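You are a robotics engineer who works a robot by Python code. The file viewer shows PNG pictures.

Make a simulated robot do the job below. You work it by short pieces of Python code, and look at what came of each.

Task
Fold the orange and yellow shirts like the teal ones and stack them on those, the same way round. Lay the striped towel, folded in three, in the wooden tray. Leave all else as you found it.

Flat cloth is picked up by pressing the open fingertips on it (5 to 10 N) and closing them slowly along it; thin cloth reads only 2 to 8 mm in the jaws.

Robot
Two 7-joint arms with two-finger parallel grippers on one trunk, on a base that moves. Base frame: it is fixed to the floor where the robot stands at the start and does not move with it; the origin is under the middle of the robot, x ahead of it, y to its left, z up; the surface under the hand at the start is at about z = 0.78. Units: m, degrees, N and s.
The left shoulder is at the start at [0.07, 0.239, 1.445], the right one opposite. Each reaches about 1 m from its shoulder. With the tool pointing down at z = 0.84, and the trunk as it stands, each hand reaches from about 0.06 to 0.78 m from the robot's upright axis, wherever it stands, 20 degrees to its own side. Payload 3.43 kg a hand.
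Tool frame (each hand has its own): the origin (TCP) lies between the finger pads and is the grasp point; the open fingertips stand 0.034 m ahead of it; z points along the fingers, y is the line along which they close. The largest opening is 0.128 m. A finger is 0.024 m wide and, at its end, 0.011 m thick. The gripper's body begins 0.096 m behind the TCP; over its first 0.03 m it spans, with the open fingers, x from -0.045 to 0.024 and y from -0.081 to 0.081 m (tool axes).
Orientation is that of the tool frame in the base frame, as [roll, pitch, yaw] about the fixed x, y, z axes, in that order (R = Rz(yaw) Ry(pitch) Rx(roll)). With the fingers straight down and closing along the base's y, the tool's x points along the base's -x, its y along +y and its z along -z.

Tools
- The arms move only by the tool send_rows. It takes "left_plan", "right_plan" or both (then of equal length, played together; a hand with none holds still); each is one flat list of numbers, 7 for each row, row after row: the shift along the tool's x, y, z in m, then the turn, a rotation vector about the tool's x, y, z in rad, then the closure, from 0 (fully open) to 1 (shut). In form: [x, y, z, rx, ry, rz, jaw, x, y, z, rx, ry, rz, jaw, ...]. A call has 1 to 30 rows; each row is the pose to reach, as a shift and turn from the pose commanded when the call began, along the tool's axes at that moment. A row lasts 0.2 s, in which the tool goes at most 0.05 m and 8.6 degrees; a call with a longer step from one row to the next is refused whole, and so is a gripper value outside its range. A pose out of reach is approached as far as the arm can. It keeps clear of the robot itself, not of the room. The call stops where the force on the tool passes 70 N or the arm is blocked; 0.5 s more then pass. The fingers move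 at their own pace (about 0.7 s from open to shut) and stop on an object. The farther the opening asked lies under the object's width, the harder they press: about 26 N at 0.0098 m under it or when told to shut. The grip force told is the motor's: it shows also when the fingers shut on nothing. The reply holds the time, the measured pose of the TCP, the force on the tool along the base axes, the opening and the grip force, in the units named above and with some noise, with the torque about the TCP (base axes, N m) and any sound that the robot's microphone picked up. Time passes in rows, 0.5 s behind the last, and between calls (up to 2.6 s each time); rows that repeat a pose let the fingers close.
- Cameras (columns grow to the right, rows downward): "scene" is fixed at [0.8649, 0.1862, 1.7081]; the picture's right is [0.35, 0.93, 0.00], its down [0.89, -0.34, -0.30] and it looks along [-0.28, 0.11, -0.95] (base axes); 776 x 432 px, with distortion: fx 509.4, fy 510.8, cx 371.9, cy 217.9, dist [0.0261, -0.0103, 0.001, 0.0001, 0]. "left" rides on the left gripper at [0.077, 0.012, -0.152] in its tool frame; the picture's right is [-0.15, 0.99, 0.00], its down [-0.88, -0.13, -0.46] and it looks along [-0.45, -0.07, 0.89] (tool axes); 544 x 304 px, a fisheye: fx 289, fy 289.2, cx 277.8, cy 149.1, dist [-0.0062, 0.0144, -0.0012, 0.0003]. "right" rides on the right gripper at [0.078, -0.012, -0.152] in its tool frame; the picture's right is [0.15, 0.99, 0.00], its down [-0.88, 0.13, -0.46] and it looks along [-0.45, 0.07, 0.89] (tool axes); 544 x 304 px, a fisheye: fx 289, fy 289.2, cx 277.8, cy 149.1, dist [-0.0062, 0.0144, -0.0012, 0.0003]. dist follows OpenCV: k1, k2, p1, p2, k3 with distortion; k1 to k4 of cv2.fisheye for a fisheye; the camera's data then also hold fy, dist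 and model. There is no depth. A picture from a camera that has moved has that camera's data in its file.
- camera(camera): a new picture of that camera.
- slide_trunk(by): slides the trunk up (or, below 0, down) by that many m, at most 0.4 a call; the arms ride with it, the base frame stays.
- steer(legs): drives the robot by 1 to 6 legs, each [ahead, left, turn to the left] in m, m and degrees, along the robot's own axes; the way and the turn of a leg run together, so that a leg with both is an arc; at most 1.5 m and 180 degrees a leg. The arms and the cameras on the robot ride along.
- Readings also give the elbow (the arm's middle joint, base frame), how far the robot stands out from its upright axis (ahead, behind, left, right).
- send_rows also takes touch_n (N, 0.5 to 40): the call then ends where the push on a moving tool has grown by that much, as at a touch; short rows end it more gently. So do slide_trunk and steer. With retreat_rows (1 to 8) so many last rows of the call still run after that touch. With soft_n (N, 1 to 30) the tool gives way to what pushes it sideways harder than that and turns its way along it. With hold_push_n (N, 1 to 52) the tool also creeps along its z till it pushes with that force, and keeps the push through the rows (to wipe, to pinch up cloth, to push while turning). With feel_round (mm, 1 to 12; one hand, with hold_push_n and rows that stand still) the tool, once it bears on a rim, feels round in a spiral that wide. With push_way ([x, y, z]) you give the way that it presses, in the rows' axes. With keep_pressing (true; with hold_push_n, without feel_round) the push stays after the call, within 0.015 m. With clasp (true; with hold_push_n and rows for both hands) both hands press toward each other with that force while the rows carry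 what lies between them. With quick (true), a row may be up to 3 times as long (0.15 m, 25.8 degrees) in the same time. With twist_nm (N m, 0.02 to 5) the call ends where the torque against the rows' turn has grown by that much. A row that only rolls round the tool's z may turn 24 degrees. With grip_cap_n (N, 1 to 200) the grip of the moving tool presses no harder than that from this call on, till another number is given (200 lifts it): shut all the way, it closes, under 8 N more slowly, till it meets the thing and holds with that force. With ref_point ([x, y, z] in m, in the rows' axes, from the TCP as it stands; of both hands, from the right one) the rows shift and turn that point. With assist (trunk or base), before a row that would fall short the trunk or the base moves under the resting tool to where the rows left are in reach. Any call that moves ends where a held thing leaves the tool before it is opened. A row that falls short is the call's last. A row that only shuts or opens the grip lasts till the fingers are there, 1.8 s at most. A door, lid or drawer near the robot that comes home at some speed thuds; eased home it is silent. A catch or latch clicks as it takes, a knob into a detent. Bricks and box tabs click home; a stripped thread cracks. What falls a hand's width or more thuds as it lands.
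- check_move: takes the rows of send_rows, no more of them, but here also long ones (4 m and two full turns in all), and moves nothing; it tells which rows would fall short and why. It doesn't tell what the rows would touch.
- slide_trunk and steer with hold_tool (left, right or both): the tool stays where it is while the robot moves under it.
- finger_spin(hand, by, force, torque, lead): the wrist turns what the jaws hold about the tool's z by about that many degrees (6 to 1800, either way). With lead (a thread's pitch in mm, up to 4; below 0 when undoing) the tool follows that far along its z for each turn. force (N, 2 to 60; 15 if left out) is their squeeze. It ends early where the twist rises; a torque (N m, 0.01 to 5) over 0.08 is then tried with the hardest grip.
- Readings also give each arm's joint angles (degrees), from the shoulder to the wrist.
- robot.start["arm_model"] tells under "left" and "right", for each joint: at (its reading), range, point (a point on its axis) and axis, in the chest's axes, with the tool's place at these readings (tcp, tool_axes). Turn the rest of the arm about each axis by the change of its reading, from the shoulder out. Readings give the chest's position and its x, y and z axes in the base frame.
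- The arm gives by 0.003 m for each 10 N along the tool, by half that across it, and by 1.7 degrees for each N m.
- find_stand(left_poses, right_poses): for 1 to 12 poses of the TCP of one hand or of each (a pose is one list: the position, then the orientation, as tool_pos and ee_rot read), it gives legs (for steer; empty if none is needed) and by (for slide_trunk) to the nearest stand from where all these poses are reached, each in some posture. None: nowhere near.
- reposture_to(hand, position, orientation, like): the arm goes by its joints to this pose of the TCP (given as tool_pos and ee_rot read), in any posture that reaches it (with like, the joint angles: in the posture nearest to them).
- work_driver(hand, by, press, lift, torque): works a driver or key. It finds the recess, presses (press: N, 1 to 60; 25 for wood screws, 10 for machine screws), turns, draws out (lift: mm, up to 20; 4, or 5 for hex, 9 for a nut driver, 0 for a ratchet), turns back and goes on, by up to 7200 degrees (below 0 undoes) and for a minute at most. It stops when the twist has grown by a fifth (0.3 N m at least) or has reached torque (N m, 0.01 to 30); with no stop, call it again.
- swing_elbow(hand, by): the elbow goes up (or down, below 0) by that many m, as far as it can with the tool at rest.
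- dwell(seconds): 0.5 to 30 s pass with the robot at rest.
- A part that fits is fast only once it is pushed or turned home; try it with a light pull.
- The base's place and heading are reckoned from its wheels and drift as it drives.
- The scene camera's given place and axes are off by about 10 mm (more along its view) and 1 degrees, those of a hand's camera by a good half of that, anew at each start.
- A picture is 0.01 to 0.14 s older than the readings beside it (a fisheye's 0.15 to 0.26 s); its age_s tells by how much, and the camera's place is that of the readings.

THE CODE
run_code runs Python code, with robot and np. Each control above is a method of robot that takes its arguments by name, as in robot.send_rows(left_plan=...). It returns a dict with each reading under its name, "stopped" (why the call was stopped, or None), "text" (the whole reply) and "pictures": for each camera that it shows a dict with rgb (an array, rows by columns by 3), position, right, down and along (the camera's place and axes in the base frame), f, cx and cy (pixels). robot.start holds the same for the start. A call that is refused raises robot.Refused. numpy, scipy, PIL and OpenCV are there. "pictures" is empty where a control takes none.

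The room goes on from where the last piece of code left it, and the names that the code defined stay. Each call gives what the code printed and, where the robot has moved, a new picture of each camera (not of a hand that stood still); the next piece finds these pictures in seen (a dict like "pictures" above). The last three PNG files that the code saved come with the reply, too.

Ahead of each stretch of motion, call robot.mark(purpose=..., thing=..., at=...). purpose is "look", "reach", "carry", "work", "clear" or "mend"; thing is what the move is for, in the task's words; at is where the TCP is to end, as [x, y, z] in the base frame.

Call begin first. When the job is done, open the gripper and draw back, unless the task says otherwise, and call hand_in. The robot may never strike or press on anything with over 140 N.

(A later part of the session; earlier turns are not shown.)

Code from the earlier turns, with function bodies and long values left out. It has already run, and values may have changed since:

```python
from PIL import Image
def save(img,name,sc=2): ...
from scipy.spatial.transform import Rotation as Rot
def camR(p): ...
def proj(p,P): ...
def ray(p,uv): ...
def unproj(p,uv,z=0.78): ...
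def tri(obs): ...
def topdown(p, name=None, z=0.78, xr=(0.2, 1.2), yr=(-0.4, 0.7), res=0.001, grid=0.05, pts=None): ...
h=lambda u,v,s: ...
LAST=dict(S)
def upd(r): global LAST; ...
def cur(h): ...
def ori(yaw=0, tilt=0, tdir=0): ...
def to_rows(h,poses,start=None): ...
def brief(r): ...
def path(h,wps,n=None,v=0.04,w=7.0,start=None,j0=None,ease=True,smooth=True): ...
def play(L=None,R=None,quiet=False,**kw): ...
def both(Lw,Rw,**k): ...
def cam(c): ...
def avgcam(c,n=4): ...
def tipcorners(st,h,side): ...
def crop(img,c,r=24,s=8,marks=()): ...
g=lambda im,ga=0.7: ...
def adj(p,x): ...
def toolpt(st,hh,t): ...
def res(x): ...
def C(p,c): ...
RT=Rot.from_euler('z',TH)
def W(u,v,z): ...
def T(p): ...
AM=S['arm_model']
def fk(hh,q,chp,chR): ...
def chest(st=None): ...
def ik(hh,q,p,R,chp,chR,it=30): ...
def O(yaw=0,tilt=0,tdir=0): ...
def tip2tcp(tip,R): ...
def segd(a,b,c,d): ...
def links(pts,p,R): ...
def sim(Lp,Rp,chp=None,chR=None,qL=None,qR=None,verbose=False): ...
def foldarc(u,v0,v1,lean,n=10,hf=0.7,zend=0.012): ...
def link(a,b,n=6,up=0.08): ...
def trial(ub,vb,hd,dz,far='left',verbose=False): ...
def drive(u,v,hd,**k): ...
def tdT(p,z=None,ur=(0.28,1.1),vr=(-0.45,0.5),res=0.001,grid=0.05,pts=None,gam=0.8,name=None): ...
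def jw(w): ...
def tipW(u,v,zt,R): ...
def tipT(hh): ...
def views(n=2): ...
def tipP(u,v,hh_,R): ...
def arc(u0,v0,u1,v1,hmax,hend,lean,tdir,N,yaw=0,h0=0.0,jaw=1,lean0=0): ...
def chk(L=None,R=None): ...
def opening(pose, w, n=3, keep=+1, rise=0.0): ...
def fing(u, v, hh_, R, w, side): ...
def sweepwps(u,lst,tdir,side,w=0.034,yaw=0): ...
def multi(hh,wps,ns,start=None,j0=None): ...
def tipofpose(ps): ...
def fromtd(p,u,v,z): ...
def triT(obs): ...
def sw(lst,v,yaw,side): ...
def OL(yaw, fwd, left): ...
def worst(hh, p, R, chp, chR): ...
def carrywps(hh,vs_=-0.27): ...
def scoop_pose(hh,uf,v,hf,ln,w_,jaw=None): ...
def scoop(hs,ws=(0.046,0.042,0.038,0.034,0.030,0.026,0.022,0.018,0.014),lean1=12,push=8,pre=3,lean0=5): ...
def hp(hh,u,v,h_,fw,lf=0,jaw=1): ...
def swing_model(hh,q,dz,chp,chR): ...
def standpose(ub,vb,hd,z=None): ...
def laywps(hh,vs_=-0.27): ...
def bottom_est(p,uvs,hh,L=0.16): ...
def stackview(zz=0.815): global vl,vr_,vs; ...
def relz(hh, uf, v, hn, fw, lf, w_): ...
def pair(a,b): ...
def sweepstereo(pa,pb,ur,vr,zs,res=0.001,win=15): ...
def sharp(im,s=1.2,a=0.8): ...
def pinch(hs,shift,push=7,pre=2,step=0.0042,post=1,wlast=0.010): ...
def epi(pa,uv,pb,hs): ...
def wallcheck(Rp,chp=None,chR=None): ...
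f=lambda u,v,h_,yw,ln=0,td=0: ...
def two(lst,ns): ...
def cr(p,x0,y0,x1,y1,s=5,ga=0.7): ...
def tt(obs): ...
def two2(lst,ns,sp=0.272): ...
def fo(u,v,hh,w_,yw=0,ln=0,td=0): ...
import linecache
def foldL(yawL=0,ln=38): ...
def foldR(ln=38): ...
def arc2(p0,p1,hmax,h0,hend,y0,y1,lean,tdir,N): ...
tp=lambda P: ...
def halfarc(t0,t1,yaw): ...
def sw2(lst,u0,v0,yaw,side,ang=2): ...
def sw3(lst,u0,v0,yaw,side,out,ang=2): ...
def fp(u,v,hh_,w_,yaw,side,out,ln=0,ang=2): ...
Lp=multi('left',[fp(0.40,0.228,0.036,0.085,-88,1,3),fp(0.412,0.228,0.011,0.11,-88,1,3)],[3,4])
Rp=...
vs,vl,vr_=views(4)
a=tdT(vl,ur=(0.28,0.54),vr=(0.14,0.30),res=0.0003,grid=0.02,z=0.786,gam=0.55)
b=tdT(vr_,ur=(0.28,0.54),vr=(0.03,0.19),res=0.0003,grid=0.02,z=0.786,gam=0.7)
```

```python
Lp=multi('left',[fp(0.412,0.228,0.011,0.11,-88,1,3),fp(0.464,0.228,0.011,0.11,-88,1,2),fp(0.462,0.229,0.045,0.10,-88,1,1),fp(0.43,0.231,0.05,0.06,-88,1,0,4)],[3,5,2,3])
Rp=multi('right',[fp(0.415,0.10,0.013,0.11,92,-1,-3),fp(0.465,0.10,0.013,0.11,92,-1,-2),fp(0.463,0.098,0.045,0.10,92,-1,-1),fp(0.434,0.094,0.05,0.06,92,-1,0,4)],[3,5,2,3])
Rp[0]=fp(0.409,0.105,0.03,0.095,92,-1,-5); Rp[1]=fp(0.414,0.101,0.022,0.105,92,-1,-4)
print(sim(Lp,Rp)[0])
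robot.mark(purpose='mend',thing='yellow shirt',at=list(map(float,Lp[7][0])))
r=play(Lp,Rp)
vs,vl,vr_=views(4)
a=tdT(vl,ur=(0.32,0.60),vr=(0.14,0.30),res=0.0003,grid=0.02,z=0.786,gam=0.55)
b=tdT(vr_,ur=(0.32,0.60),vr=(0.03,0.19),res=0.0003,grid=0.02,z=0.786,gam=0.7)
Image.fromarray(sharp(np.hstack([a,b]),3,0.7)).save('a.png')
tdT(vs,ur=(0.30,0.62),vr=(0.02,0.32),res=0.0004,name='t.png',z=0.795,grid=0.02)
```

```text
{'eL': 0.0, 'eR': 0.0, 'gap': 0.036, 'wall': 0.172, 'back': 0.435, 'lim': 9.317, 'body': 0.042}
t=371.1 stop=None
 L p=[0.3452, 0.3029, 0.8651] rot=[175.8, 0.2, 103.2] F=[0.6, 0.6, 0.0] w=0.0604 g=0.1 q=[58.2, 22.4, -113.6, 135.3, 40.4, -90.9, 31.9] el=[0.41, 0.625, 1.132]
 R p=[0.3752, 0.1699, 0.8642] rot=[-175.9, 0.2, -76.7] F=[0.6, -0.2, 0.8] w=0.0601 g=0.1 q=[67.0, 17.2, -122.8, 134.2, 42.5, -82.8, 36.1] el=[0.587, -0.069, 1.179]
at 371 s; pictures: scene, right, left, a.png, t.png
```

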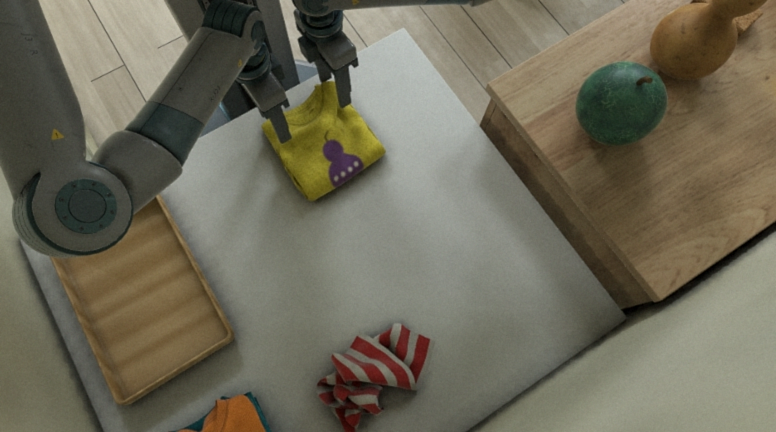

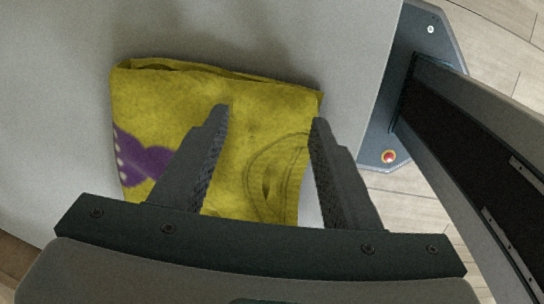

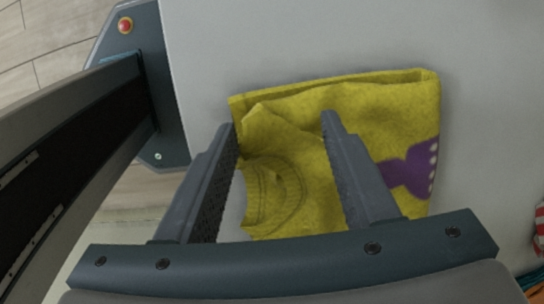

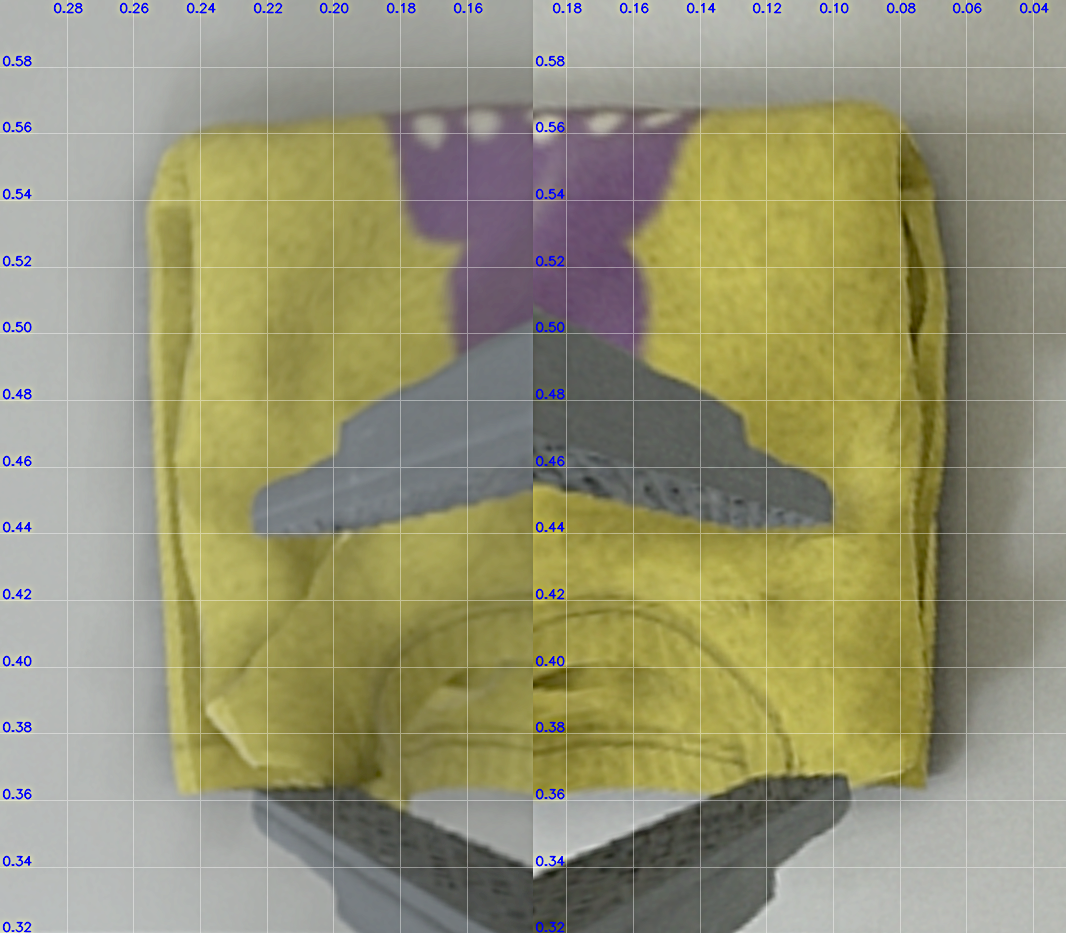

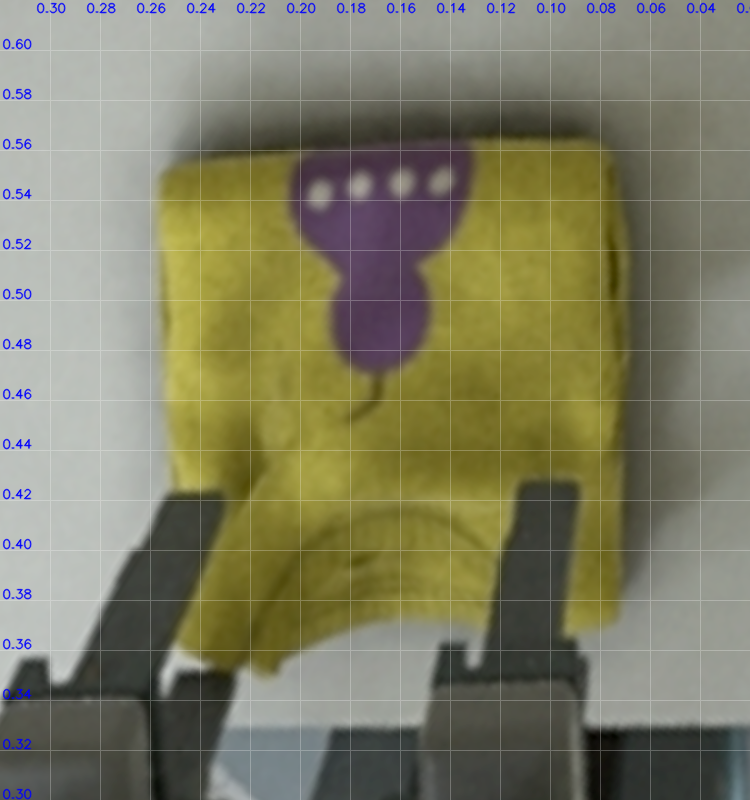

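```python
GV={'left':0.229,'right':0.091}
P={hh:multi(hh,[scoop_pose(hh,0.416,GV[hh],0.04,5,0.05),scoop_pose(hh,0.4165,GV[hh],0.009,5,0.05)],[2,3]) for hh in GV}
chk(P['left'],P['right'])
robot.mark(purpose='reach',thing='yellow shirt',at=list(map(float,P['left'][-1][0])))
r=play(P['left'],P['right']); print(tipT('left'),tipT('right'))
vs,vl,vr_=views(1)
save(g(np.vstack([vl['rgb'][40:200,160:440],vr_['rgb'][40:200,100:380]]),0.6),'b.png',4)
```

```text
every row is in reach
t=372.5 stop=None
 L p=[0.3354, 0.3012, 0.823] rot=[175.0, -0.4, 101.6] F=[-0.4, 0.1, 3.4] w=0.0505 g=0.1 q=[55.1, 21.6, -117.7, 130.7, 34.8, -88.2, 30.4] el=[0.399, 0.617, 1.112]
 R p=[0.3637, 0.1652, 0.8229] rot=[-175.2, -0.3, -78.9] F=[-0.4, -0.3, 2.9] w=0.0502 g=0.1 q=[62.3, 16.7, -125.7, 130.1, 37.1, -82.2, 38.1] el=[0.571, -0.069, 1.148]
[0.39087915 0.22989277 0.01213021] [0.39186426 0.0905446  0.01201971]
at 373 s; pictures: scene, right, left, b.png
```

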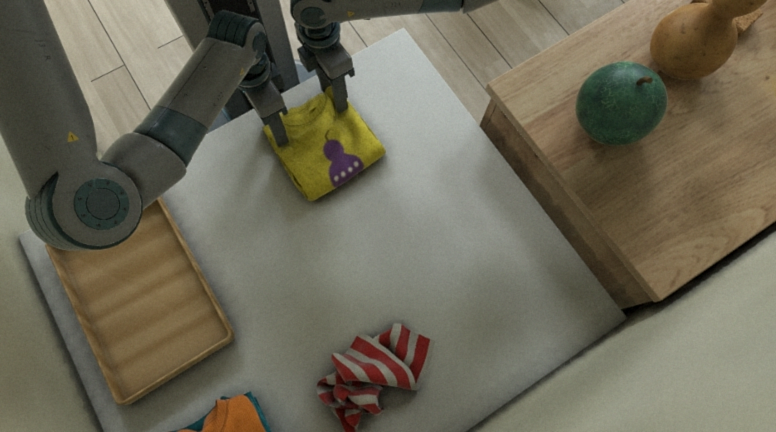

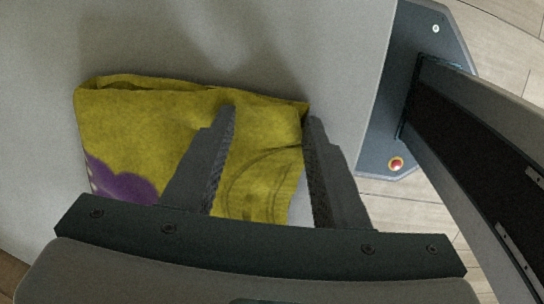

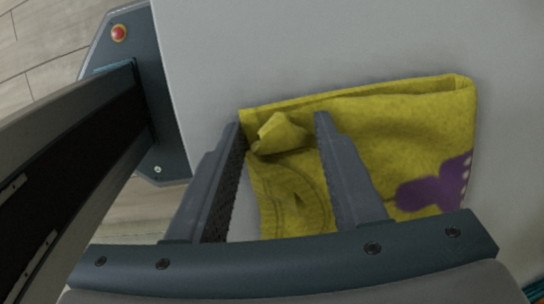

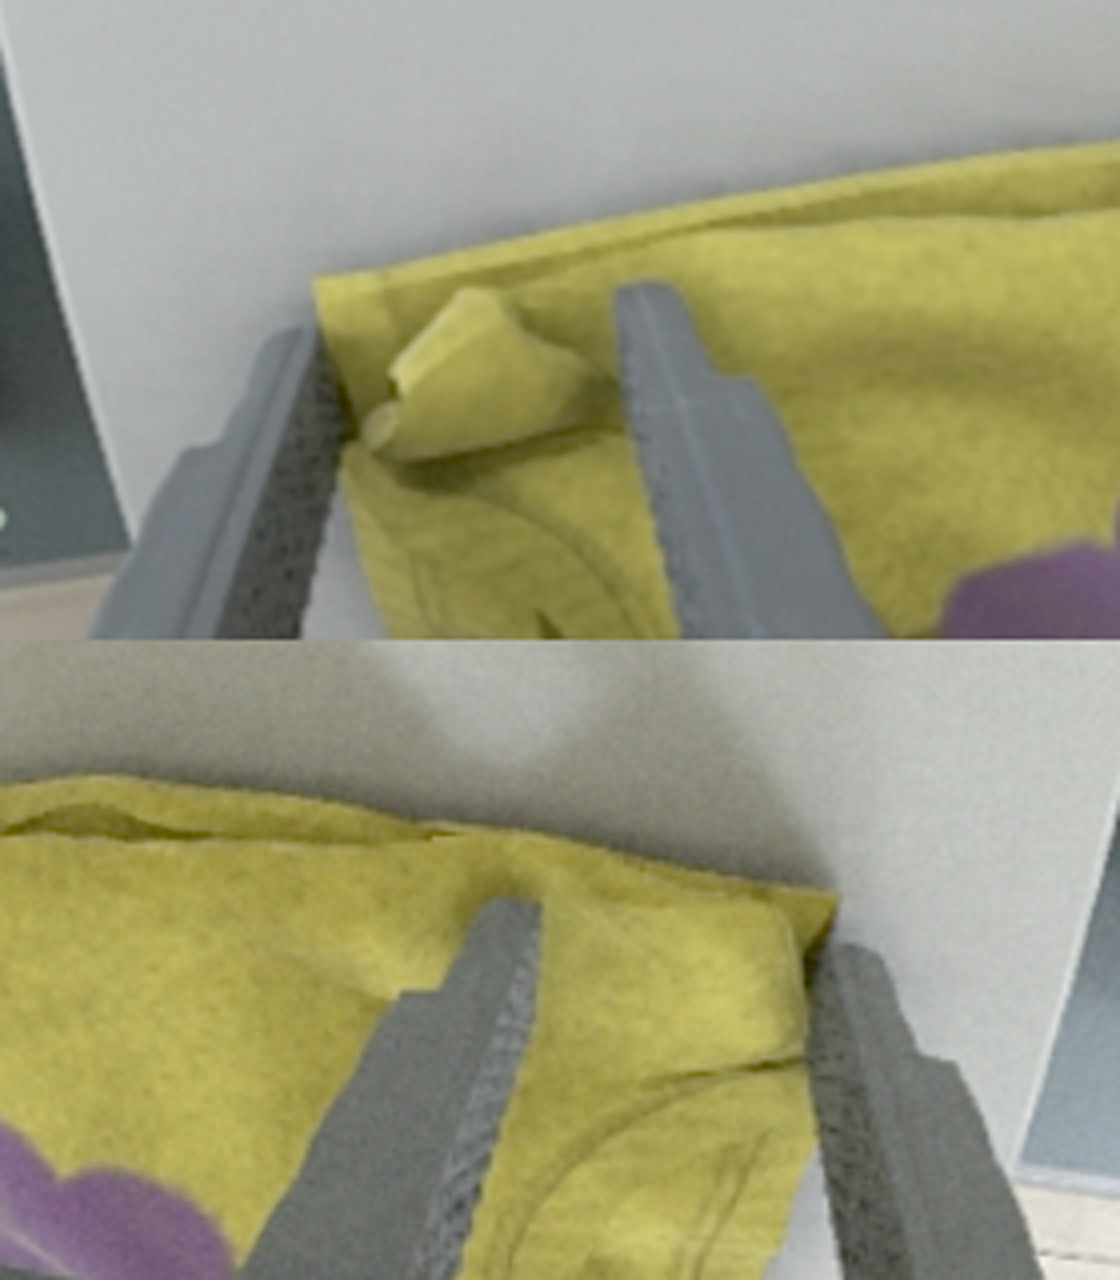

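```python
robot.mark(purpose='work',thing='yellow shirt',at=list(map(float,scoop_pose('left',0.416,0.229,0.009,12,0.009)[0])))
r=scoop(['left','right']); print(tipT('left'),tipT('right'))
vs,vl,vr_=views(2)
save(g(np.vstack([vl['rgb'][40:200,160:440],vr_['rgb'][40:200,100:380]]),0.6),'a.png',4)
if min(LAST['left_gripper_width'],LAST['right_gripper_width'])>0.007:
    GV={'left':tipT('left')[1],'right':tipT('right')[1]}
    P={hh:multi(hh,[hp(hh,0.42,GV[hh],0.04,12),hp(hh,0.453,GV[hh],0.095,10)],[2,3]) for hh in GV}
    robot.mark(purpose='carry',thing='yellow shirt',at=list(map(float,hp('left',0.85,-0.2,0.08,14)[0])))
    r=play(P['left'],P['right'])
    vs,vl,vr_=views(2)
    save(g(np.vstack([vl['rgb'][20:220,160:480],vr_['rgb'][20:220,60:380]]),0.6),'b.png',3)
    save(g(vs['rgb'][70:230,235:410]),'c.png',6)
```

```text
t=376.1 stop=None
 L p=[0.3515, 0.3039, 0.8218] rot=[167.8, 0.4, 100.9] F=[-2.1, -1.5, 6.5] w=0.0099 g=24.8 q=[54.4, 21.2, -119.5, 131.1, 26.6, -91.3, 31.6] el=[0.397, 0.615, 1.108]
 R p=[0.3794, 0.1681, 0.8213] rot=[-168.0, 0.5, -78.4] F=[-1.3, -0.1, 6.9] w=0.0109 g=23.9 q=[61.3, 16.3, -127.4, 130.6, 29.0, -86.6, 40.0] el=[0.567, -0.068, 1.141]
[0.41141733 0.22885157 0.01156867] [0.41205113 0.09082658 0.01104425]
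t=377.7 stop=None
 L p=[0.3944, 0.3126, 0.9091] rot=[170.0, -0.1, 101.4] F=[0.6, 0.1, -0.4] w=0.0096 g=23.4 q=[64.2, 22.7, -110.5, 137.5, 42.9, -93.8, 29.6] el=[0.432, 0.63, 1.171]
 R p=[0.4212, 0.1773, 0.9095] rot=[-170.0, -0.3, -78.6] F=[-0.7, 0.2, 0.4] w=0.0106 g=22.4 q=[72.2, 18.1, -118.8, 136.9, 44.9, -87.2, 37.0] el=[0.602, -0.072, 1.216]
at 378 s; pictures: scene, right, left, a.png, b.png, c.png
```

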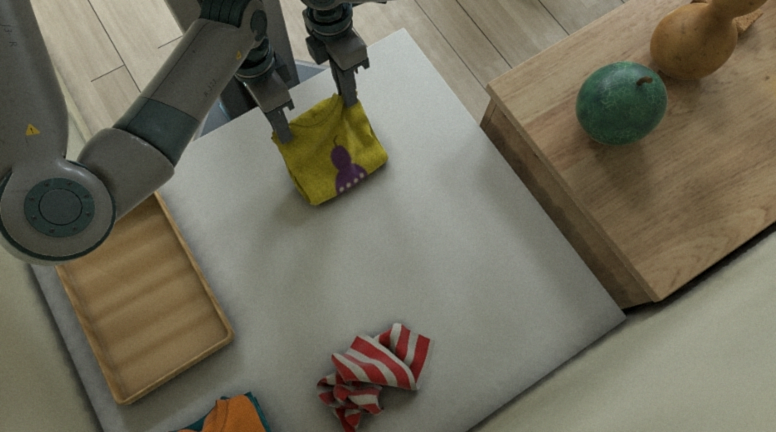

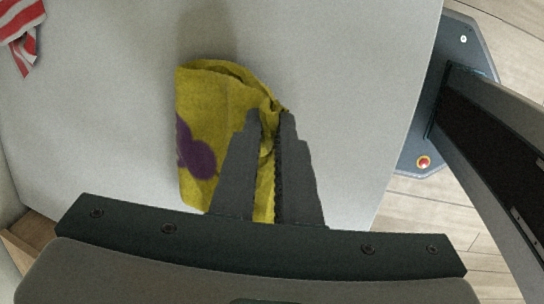

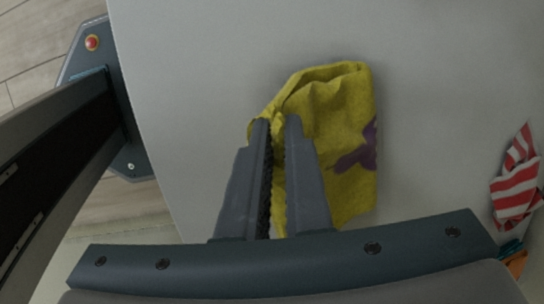

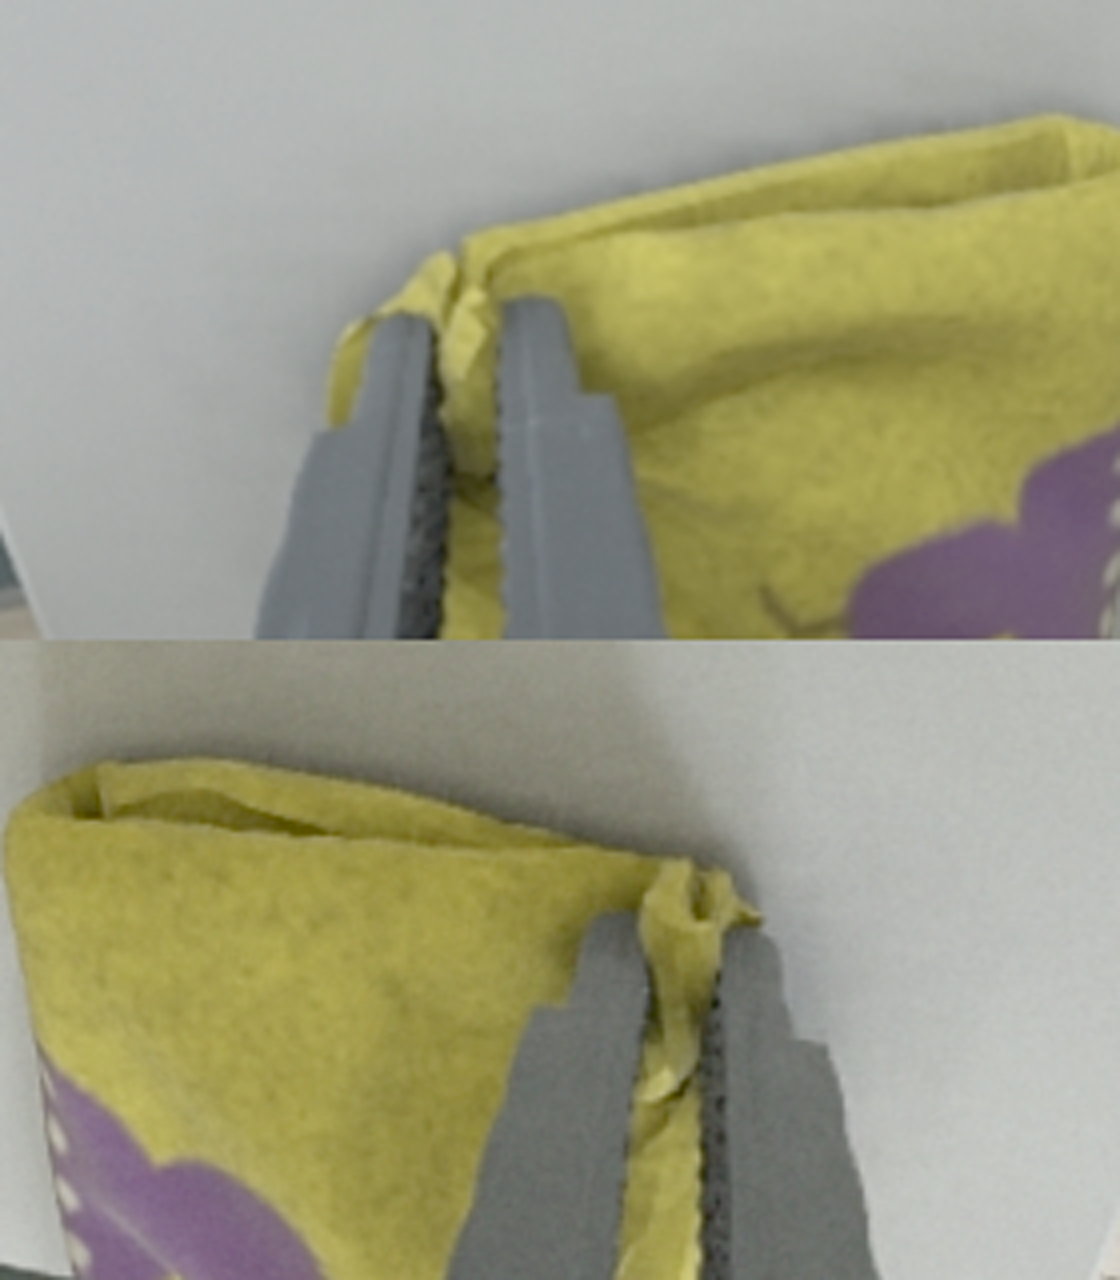

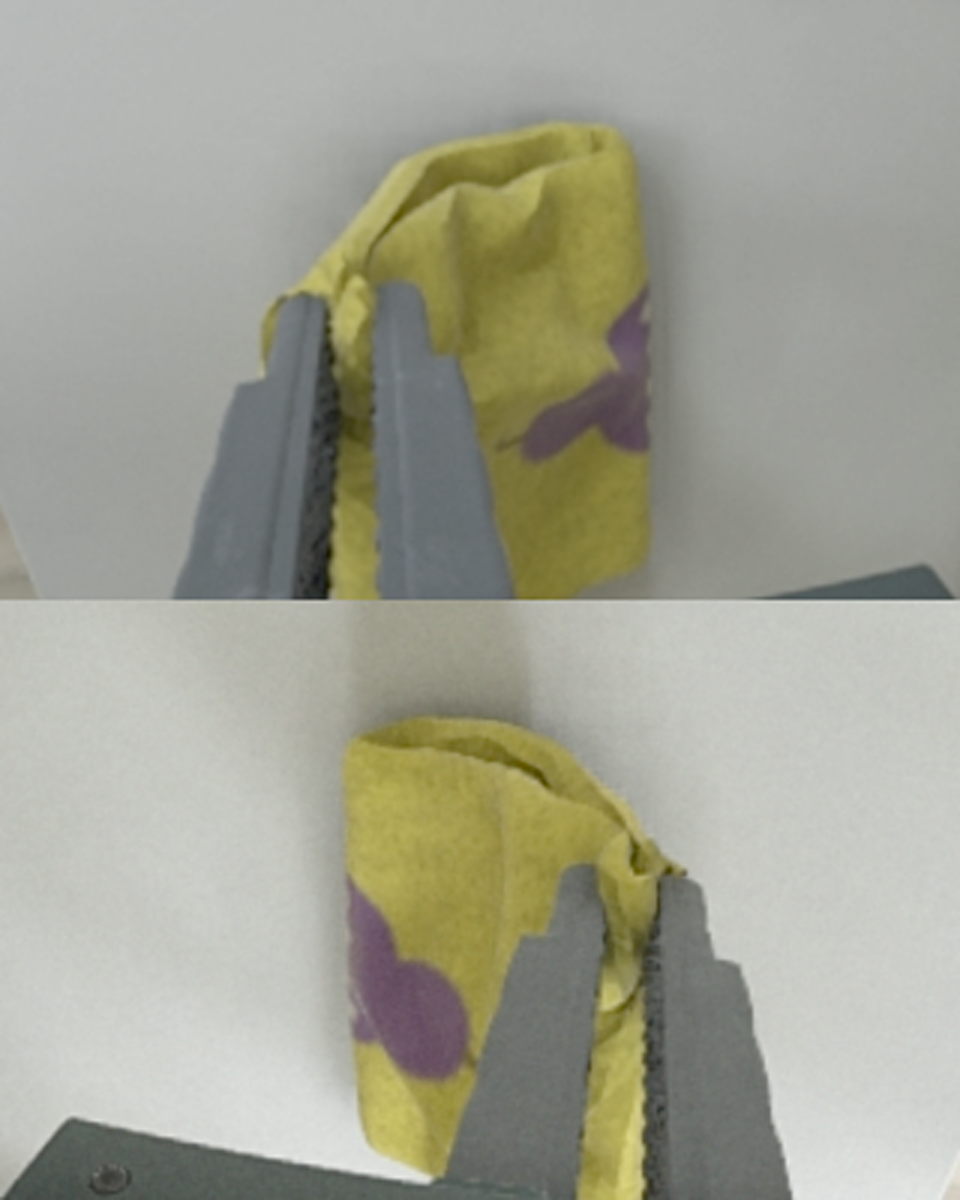

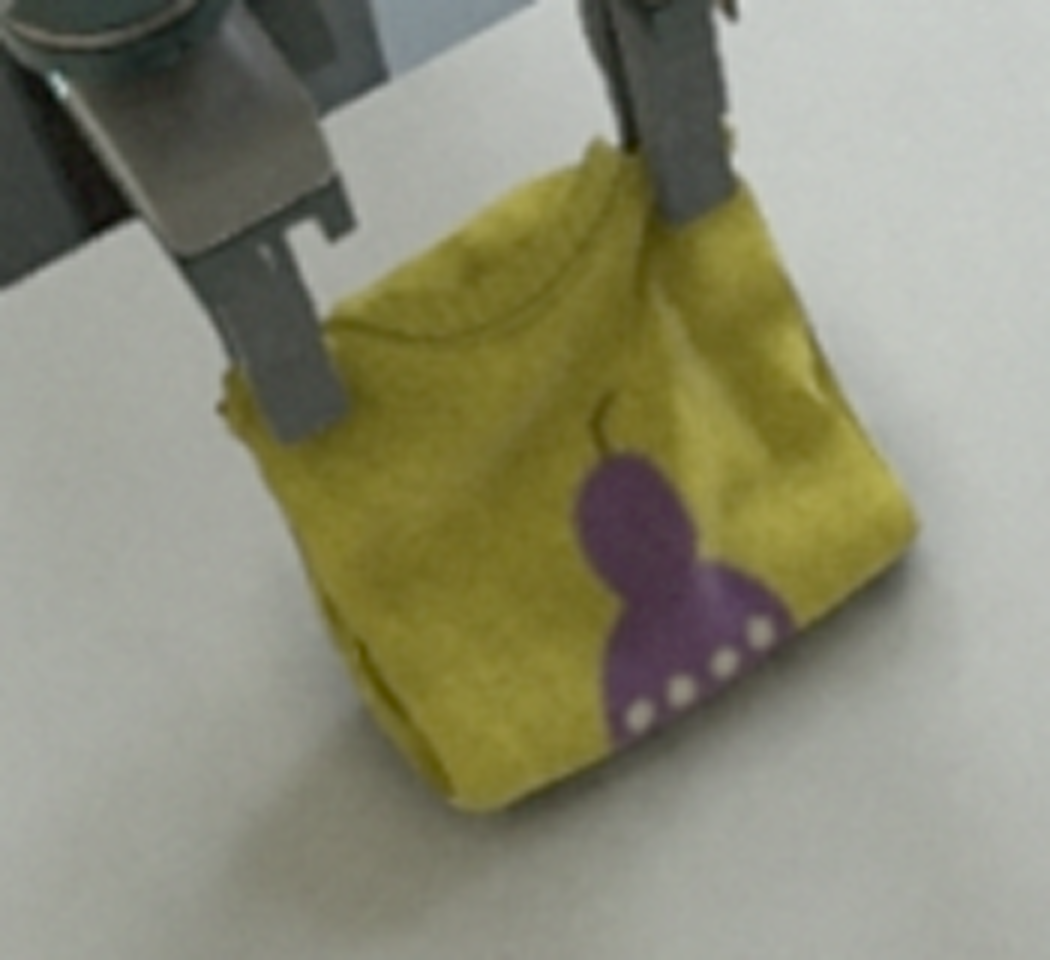

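```python
P={hh:multi(hh,[hp(hh,0.53,GV[hh],0.18,12),hp(hh,0.64,GV[hh],0.25,18),hp(hh,0.77,GV[hh],0.28,25),hp(hh,0.89,GV[hh],0.295,33)],[3,4,4,4]) for hh in GV}
o,q1=sim(P['left'],P['right']); print(o,q1['right'].round(),wallcheck(P['right'])); chk(P['left'],P['right'])
GS={'left':-0.204,'right':-0.342}
def layy(hh): return [hp(hh,0.955,GS[hh],0.245,30,10),hp(hh,0.935,GS[hh],0.205,28,10),hp(hh,0.905,GS[hh],0.165,25,10),hp(hh,0.872,GS[hh],0.14,22,10),hp(hh,0.853,GS[hh],0.10,17,10),hp(hh,0.85,GS[hh],0.078,14,10)]
for z in [1.358,1.31]:
 for st3 in[(0.15,0.125,-20)]:
  for dzE in(-0.2,-0.26):
    qR,pts=swing_model('right',q1['right'],dzE,*chest())
    chp,chR=standpose(*st3,z=z)
    qq={'left':q1['left'],'right':qR};pl={}
    for hh in qq:
        st_=fk(hh,qq[hh],chp,chR); pl[hh]=multi(hh,layy(hh),[7,2,2,2,2,2],start=(st_[0],Rot.from_matrix(st_[1])))
    o,q=sim(pl['left'],pl['right'],chp,chR,qq['left'],qq['right'])
    print(z,st3,dzE,qR.round(),'elbow after drive',T(st_[2][3]).round(3),'tcp',T(st_[0]).round(3),o,'end',q['right'].round(),T(fk('right',q['right'],chp,chR)[2][3]).round(3))
```

```text
{'eL': 0.0, 'eR': 0.0, 'gap': 0.037, 'wall': 0.133, 'back': 0.153, 'lim': 6.326, 'body': 0.13} [  95.   20. -106.   91.   61.  -67.  -10.] [-0.231 -0.233 -0.236 -0.239 -0.242 -0.245 -0.247 -0.247 -0.246 -0.243
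 -0.239 -0.234 -0.228 -0.221 -0.212]
every row is in reach
1.358 (0.15, 0.125, -20) -0.2 [ 63.  15. -56.  91.  33. -96. -36.] elbow after drive [ 0.458 -0.336  1.183] tcp [ 0.834 -0.194  1.109] {'eL': 0.0, 'eR': 0.0, 'gap': 0.035, 'wall': 0.012, 'back': 0.087, 'lim': 19.886, 'body': 0.33} end [ 60.  15. -62.  51.  43. -74. -79.] [ 0.451 -0.329  1.162]
1.358 (0.15, 0.125, -20) -0.26 [  53.    6.  -38.   91.   17. -103.  -51.] elbow after drive [ 0.456 -0.271  1.122] tcp [ 0.834 -0.194  1.109] {'eL': 0.0, 'eR': 0.0, 'gap': 0.035, 'wall': 0.012, 'back': 0.087, 'lim': 17.73, 'body': 0.33} end [ 54.  10. -42.  51.  27. -80. -87.] [ 0.447 -0.297  1.127]
1.31 (0.15, 0.125, -20) -0.2 [ 63.  15. -56.  91.  33. -96. -36.] elbow after drive [ 0.458 -0.336  1.135] tcp [ 0.834 -0.194  1.061] {'eL': 0.0, 'eR': 0.0, 'gap': 0.035, 'wall': 0.003, 'back': 0.087, 'lim': 22.206, 'body': 0.345} end [ 62.  17. -61.  57.  44. -79. -77.] [ 0.45  -0.345  1.131]
1.31 (0.15, 0.125, -20) -0.26 [  53.    6.  -38.   91.   17. -103.  -51.] elbow after drive [ 0.456 -0.271  1.074] tcp [ 0.834 -0.194  1.061] {'eL': 0.0, 'eR': 0.0, 'gap': 0.035, 'wall': 0.012, 'back': 0.087, 'lim': 17.6, 'body': 0.343} end [ 55.  11. -41.  57.  28. -86. -86.] [ 0.448 -0.309  1.091]
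at 378 s; pictures: scene
```

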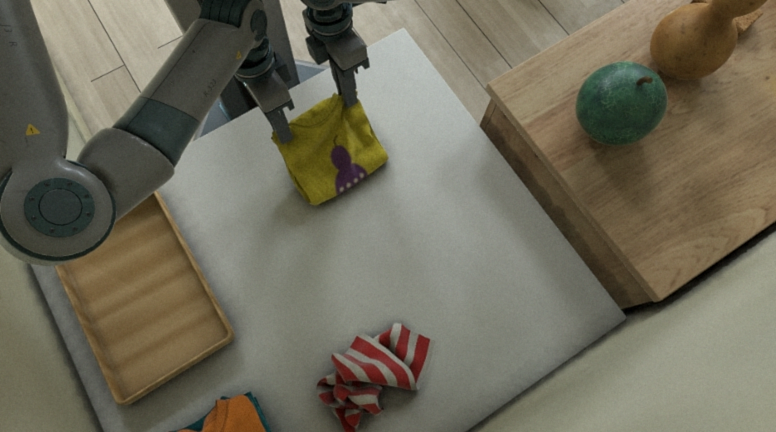

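```python
robot.mark(purpose='carry',thing='yellow shirt',at=list(map(float,hp('left',0.85,-0.204,0.08,14,10)[0])))
r=play(P['left'],P['right'],quiet=True)
r=upd(robot.swing_elbow(hand='right',by=-0.27)); brief(r); print('right elbow',T(r['right_elbow']).round(3))
chp,chR=standpose(0.15,0.125,-20)
st_=fk('right',LAST['right_joint angles'],chp,chR); print('after drive: elbow',T(st_[2][3]).round(3),'tcp',T(st_[0]).round(3))
assert T(st_[2][3])[1]>-0.31 and min(LAST['left_gripper_width'],LAST['right_gripper_width'])>0.007
r=drive(0.15,0.125,-20); print('right elbow',T(r['right_elbow']).round(3),tipT('left').round(3),tipT('right').round(3))
vs,vl,vr_=views(2)
tdT(vr_,name='a.png',ur=(0.65,1.15),vr=(-0.5,0.1),res=0.0006,z=0.84)
tdT(vl,name='b.png',ur=(0.65,1.15),vr=(-0.5,0.1),res=0.0006,z=0.84,gam=0.6)
```

```text
t=383.7 stop=None
 L p=[0.8104, 0.3965, 1.1039] rot=[147.3, -0.1, 101.4] F=[0.3, 0.6, -0.5] w=0.0092 g=22.4 q=[87.6, 22.8, -94.6, 92.5, 55.5, -74.8, -14.1] el=[0.477, 0.638, 1.339]
 R p=[0.837, 0.2584, 1.105] rot=[-147.1, -0.2, -78.9] F=[0.4, -0.1, 1.1] w=0.0102 g=21.8 q=[51.8, 5.6, -35.9, 92.5, 15.5, -104.3, -52.8] el=[0.549, 0.002, 1.115]
right elbow [ 0.539 -0.106  1.115]
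after drive: elbow [ 0.453 -0.266  1.116] tcp [ 0.827 -0.196  1.112]
t=385.7 stop=None
 L p=[0.8816, 0.1085, 1.1034] rot=[147.3, -0.1, 81.3] F=[0.4, 1.1, 0.1] w=0.0092 g=21.7 q=[87.6, 22.8, -94.6, 92.5, 55.4, -74.8, -13.9] el=[0.652, 0.451, 1.339]
 R p=[0.8591, -0.0306, 1.1047] rot=[-146.9, 0.0, -99.0] F=[0.6, 1.2, 2.5] w=0.0102 g=21.3 q=[51.8, 5.8, -35.9, 92.6, 15.6, -104.1, -52.7] el=[0.499, -0.171, 1.114]
base [0.1503 0.1287 0.    ] -20.3 [0.79, 0.3, 0.45, 0.34]
right elbow [ 0.456 -0.265  1.114] [ 0.903 -0.073  0.298] [ 0.854 -0.205  0.299]
at 386 s; pictures: scene, right, left, a.png, b.png
```

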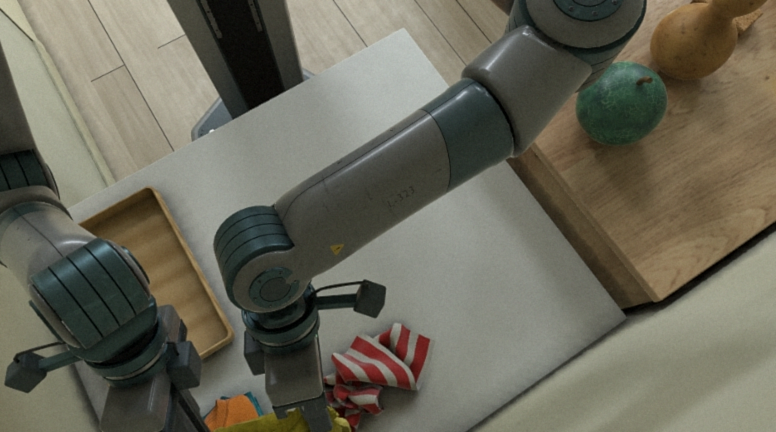

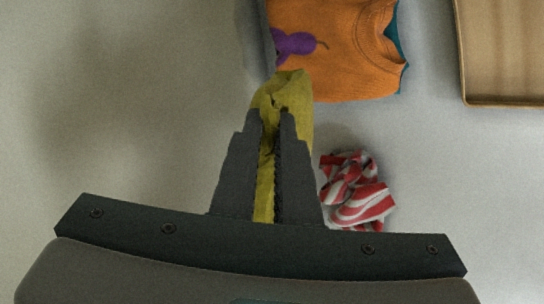

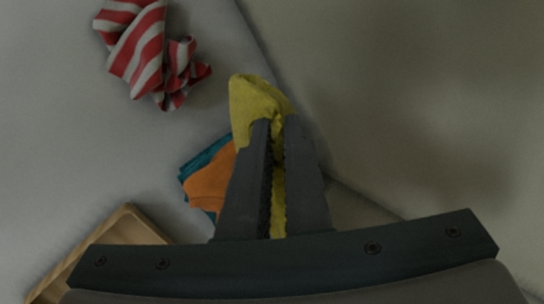

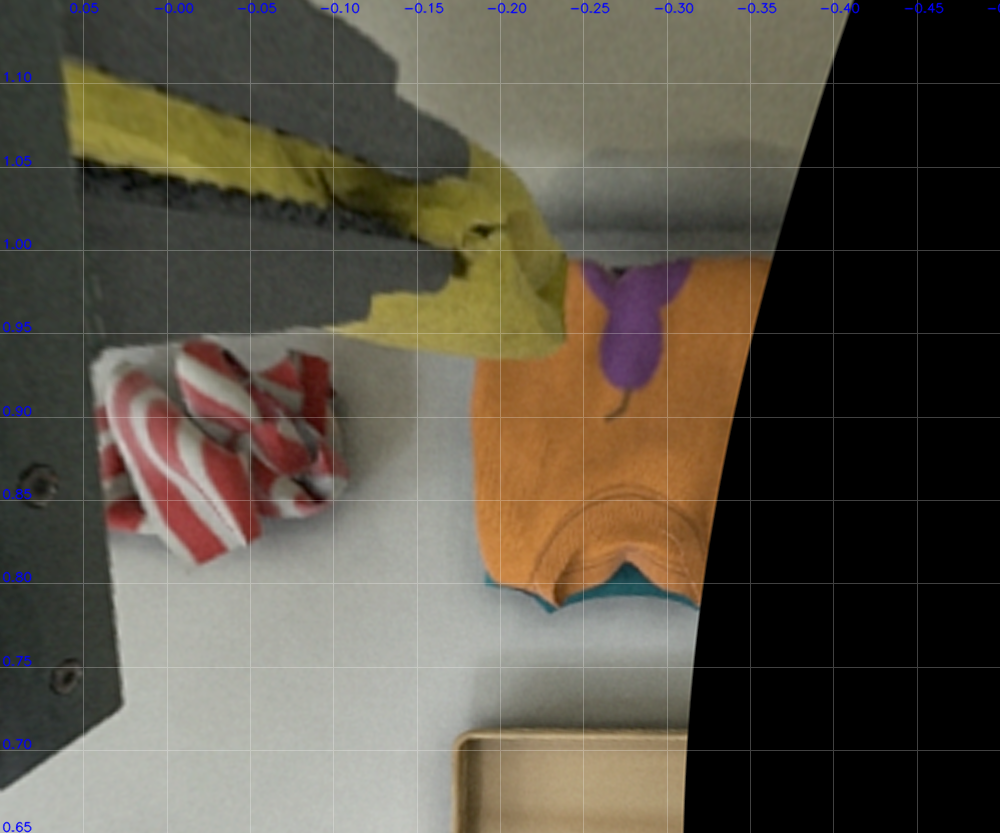

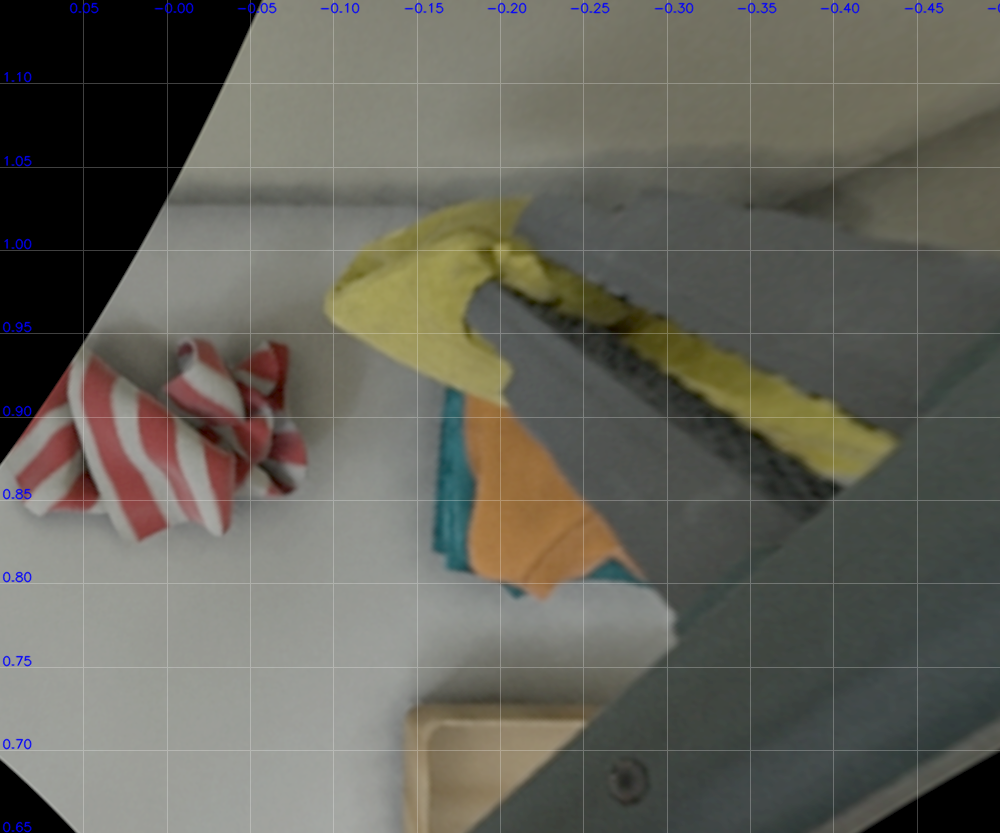

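```python
GS={'left':-0.205,'right':-0.343}
P={hh:multi(hh,[hp(hh,0.95,GS[hh],0.245,30,10)],[7]) for hh in GS}
chk(P['left'],P['right']); o,q=sim(P['left'],P['right']); print(o,T(fk('right',q['right'],*chest())[2][3]))
r=play(P['left'],P['right']); print('right elbow',T(r['right_elbow']).round(3),tipT('left').round(3),tipT('right').round(3))
vs,vl,vr_=views(3)
save(g(np.vstack([vl['rgb'][0:220,100:460],vr_['rgb'][0:220,100:460]]),0.55),'b.png',3)
a=tdT(vl,ur=(0.75,1.1),vr=(-0.43,-0.1),res=0.0005,z=0.875,gam=0.55);b=tdT(vr_,ur=(0.75,1.1),vr=(-0.43,-0.1),res=0.0005,z=0.875,gam=0.55)
Image.fromarray(np.hstack([a,b])).save('a.png')
```

```text
every row is in reach
{'eL': 0.0, 'eR': 0.0, 'gap': 0.036, 'wall': 0.012, 'back': 0.092, 'lim': 15.058, 'body': 0.332} [ 0.48427406 -0.30375437  1.18677724]
t=388.4 stop=None
 L p=[0.954, -0.0134, 1.0565] rot=[149.7, 10.0, 101.1] F=[0.9, 0.8, -0.6] w=0.0092 g=22.3 q=[81.3, 0.2, -89.6, 53.9, 54.0, -69.1, -6.7] el=[0.642, 0.284, 1.294]
 R p=[0.9806, -0.1489, 1.0572] rot=[-150.0, -9.8, -79.0] F=[-0.2, 0.2, 1.7] w=0.0099 g=21.8 q=[62.7, 10.2, -37.9, 56.9, 28.1, -77.9, -87.7] el=[0.53, -0.209, 1.187]
right elbow [ 0.479 -0.309  1.187] [ 0.95  -0.205  0.251] [ 0.949 -0.343  0.251]
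at 389 s; pictures: scene, right, left, b.png, a.png
```

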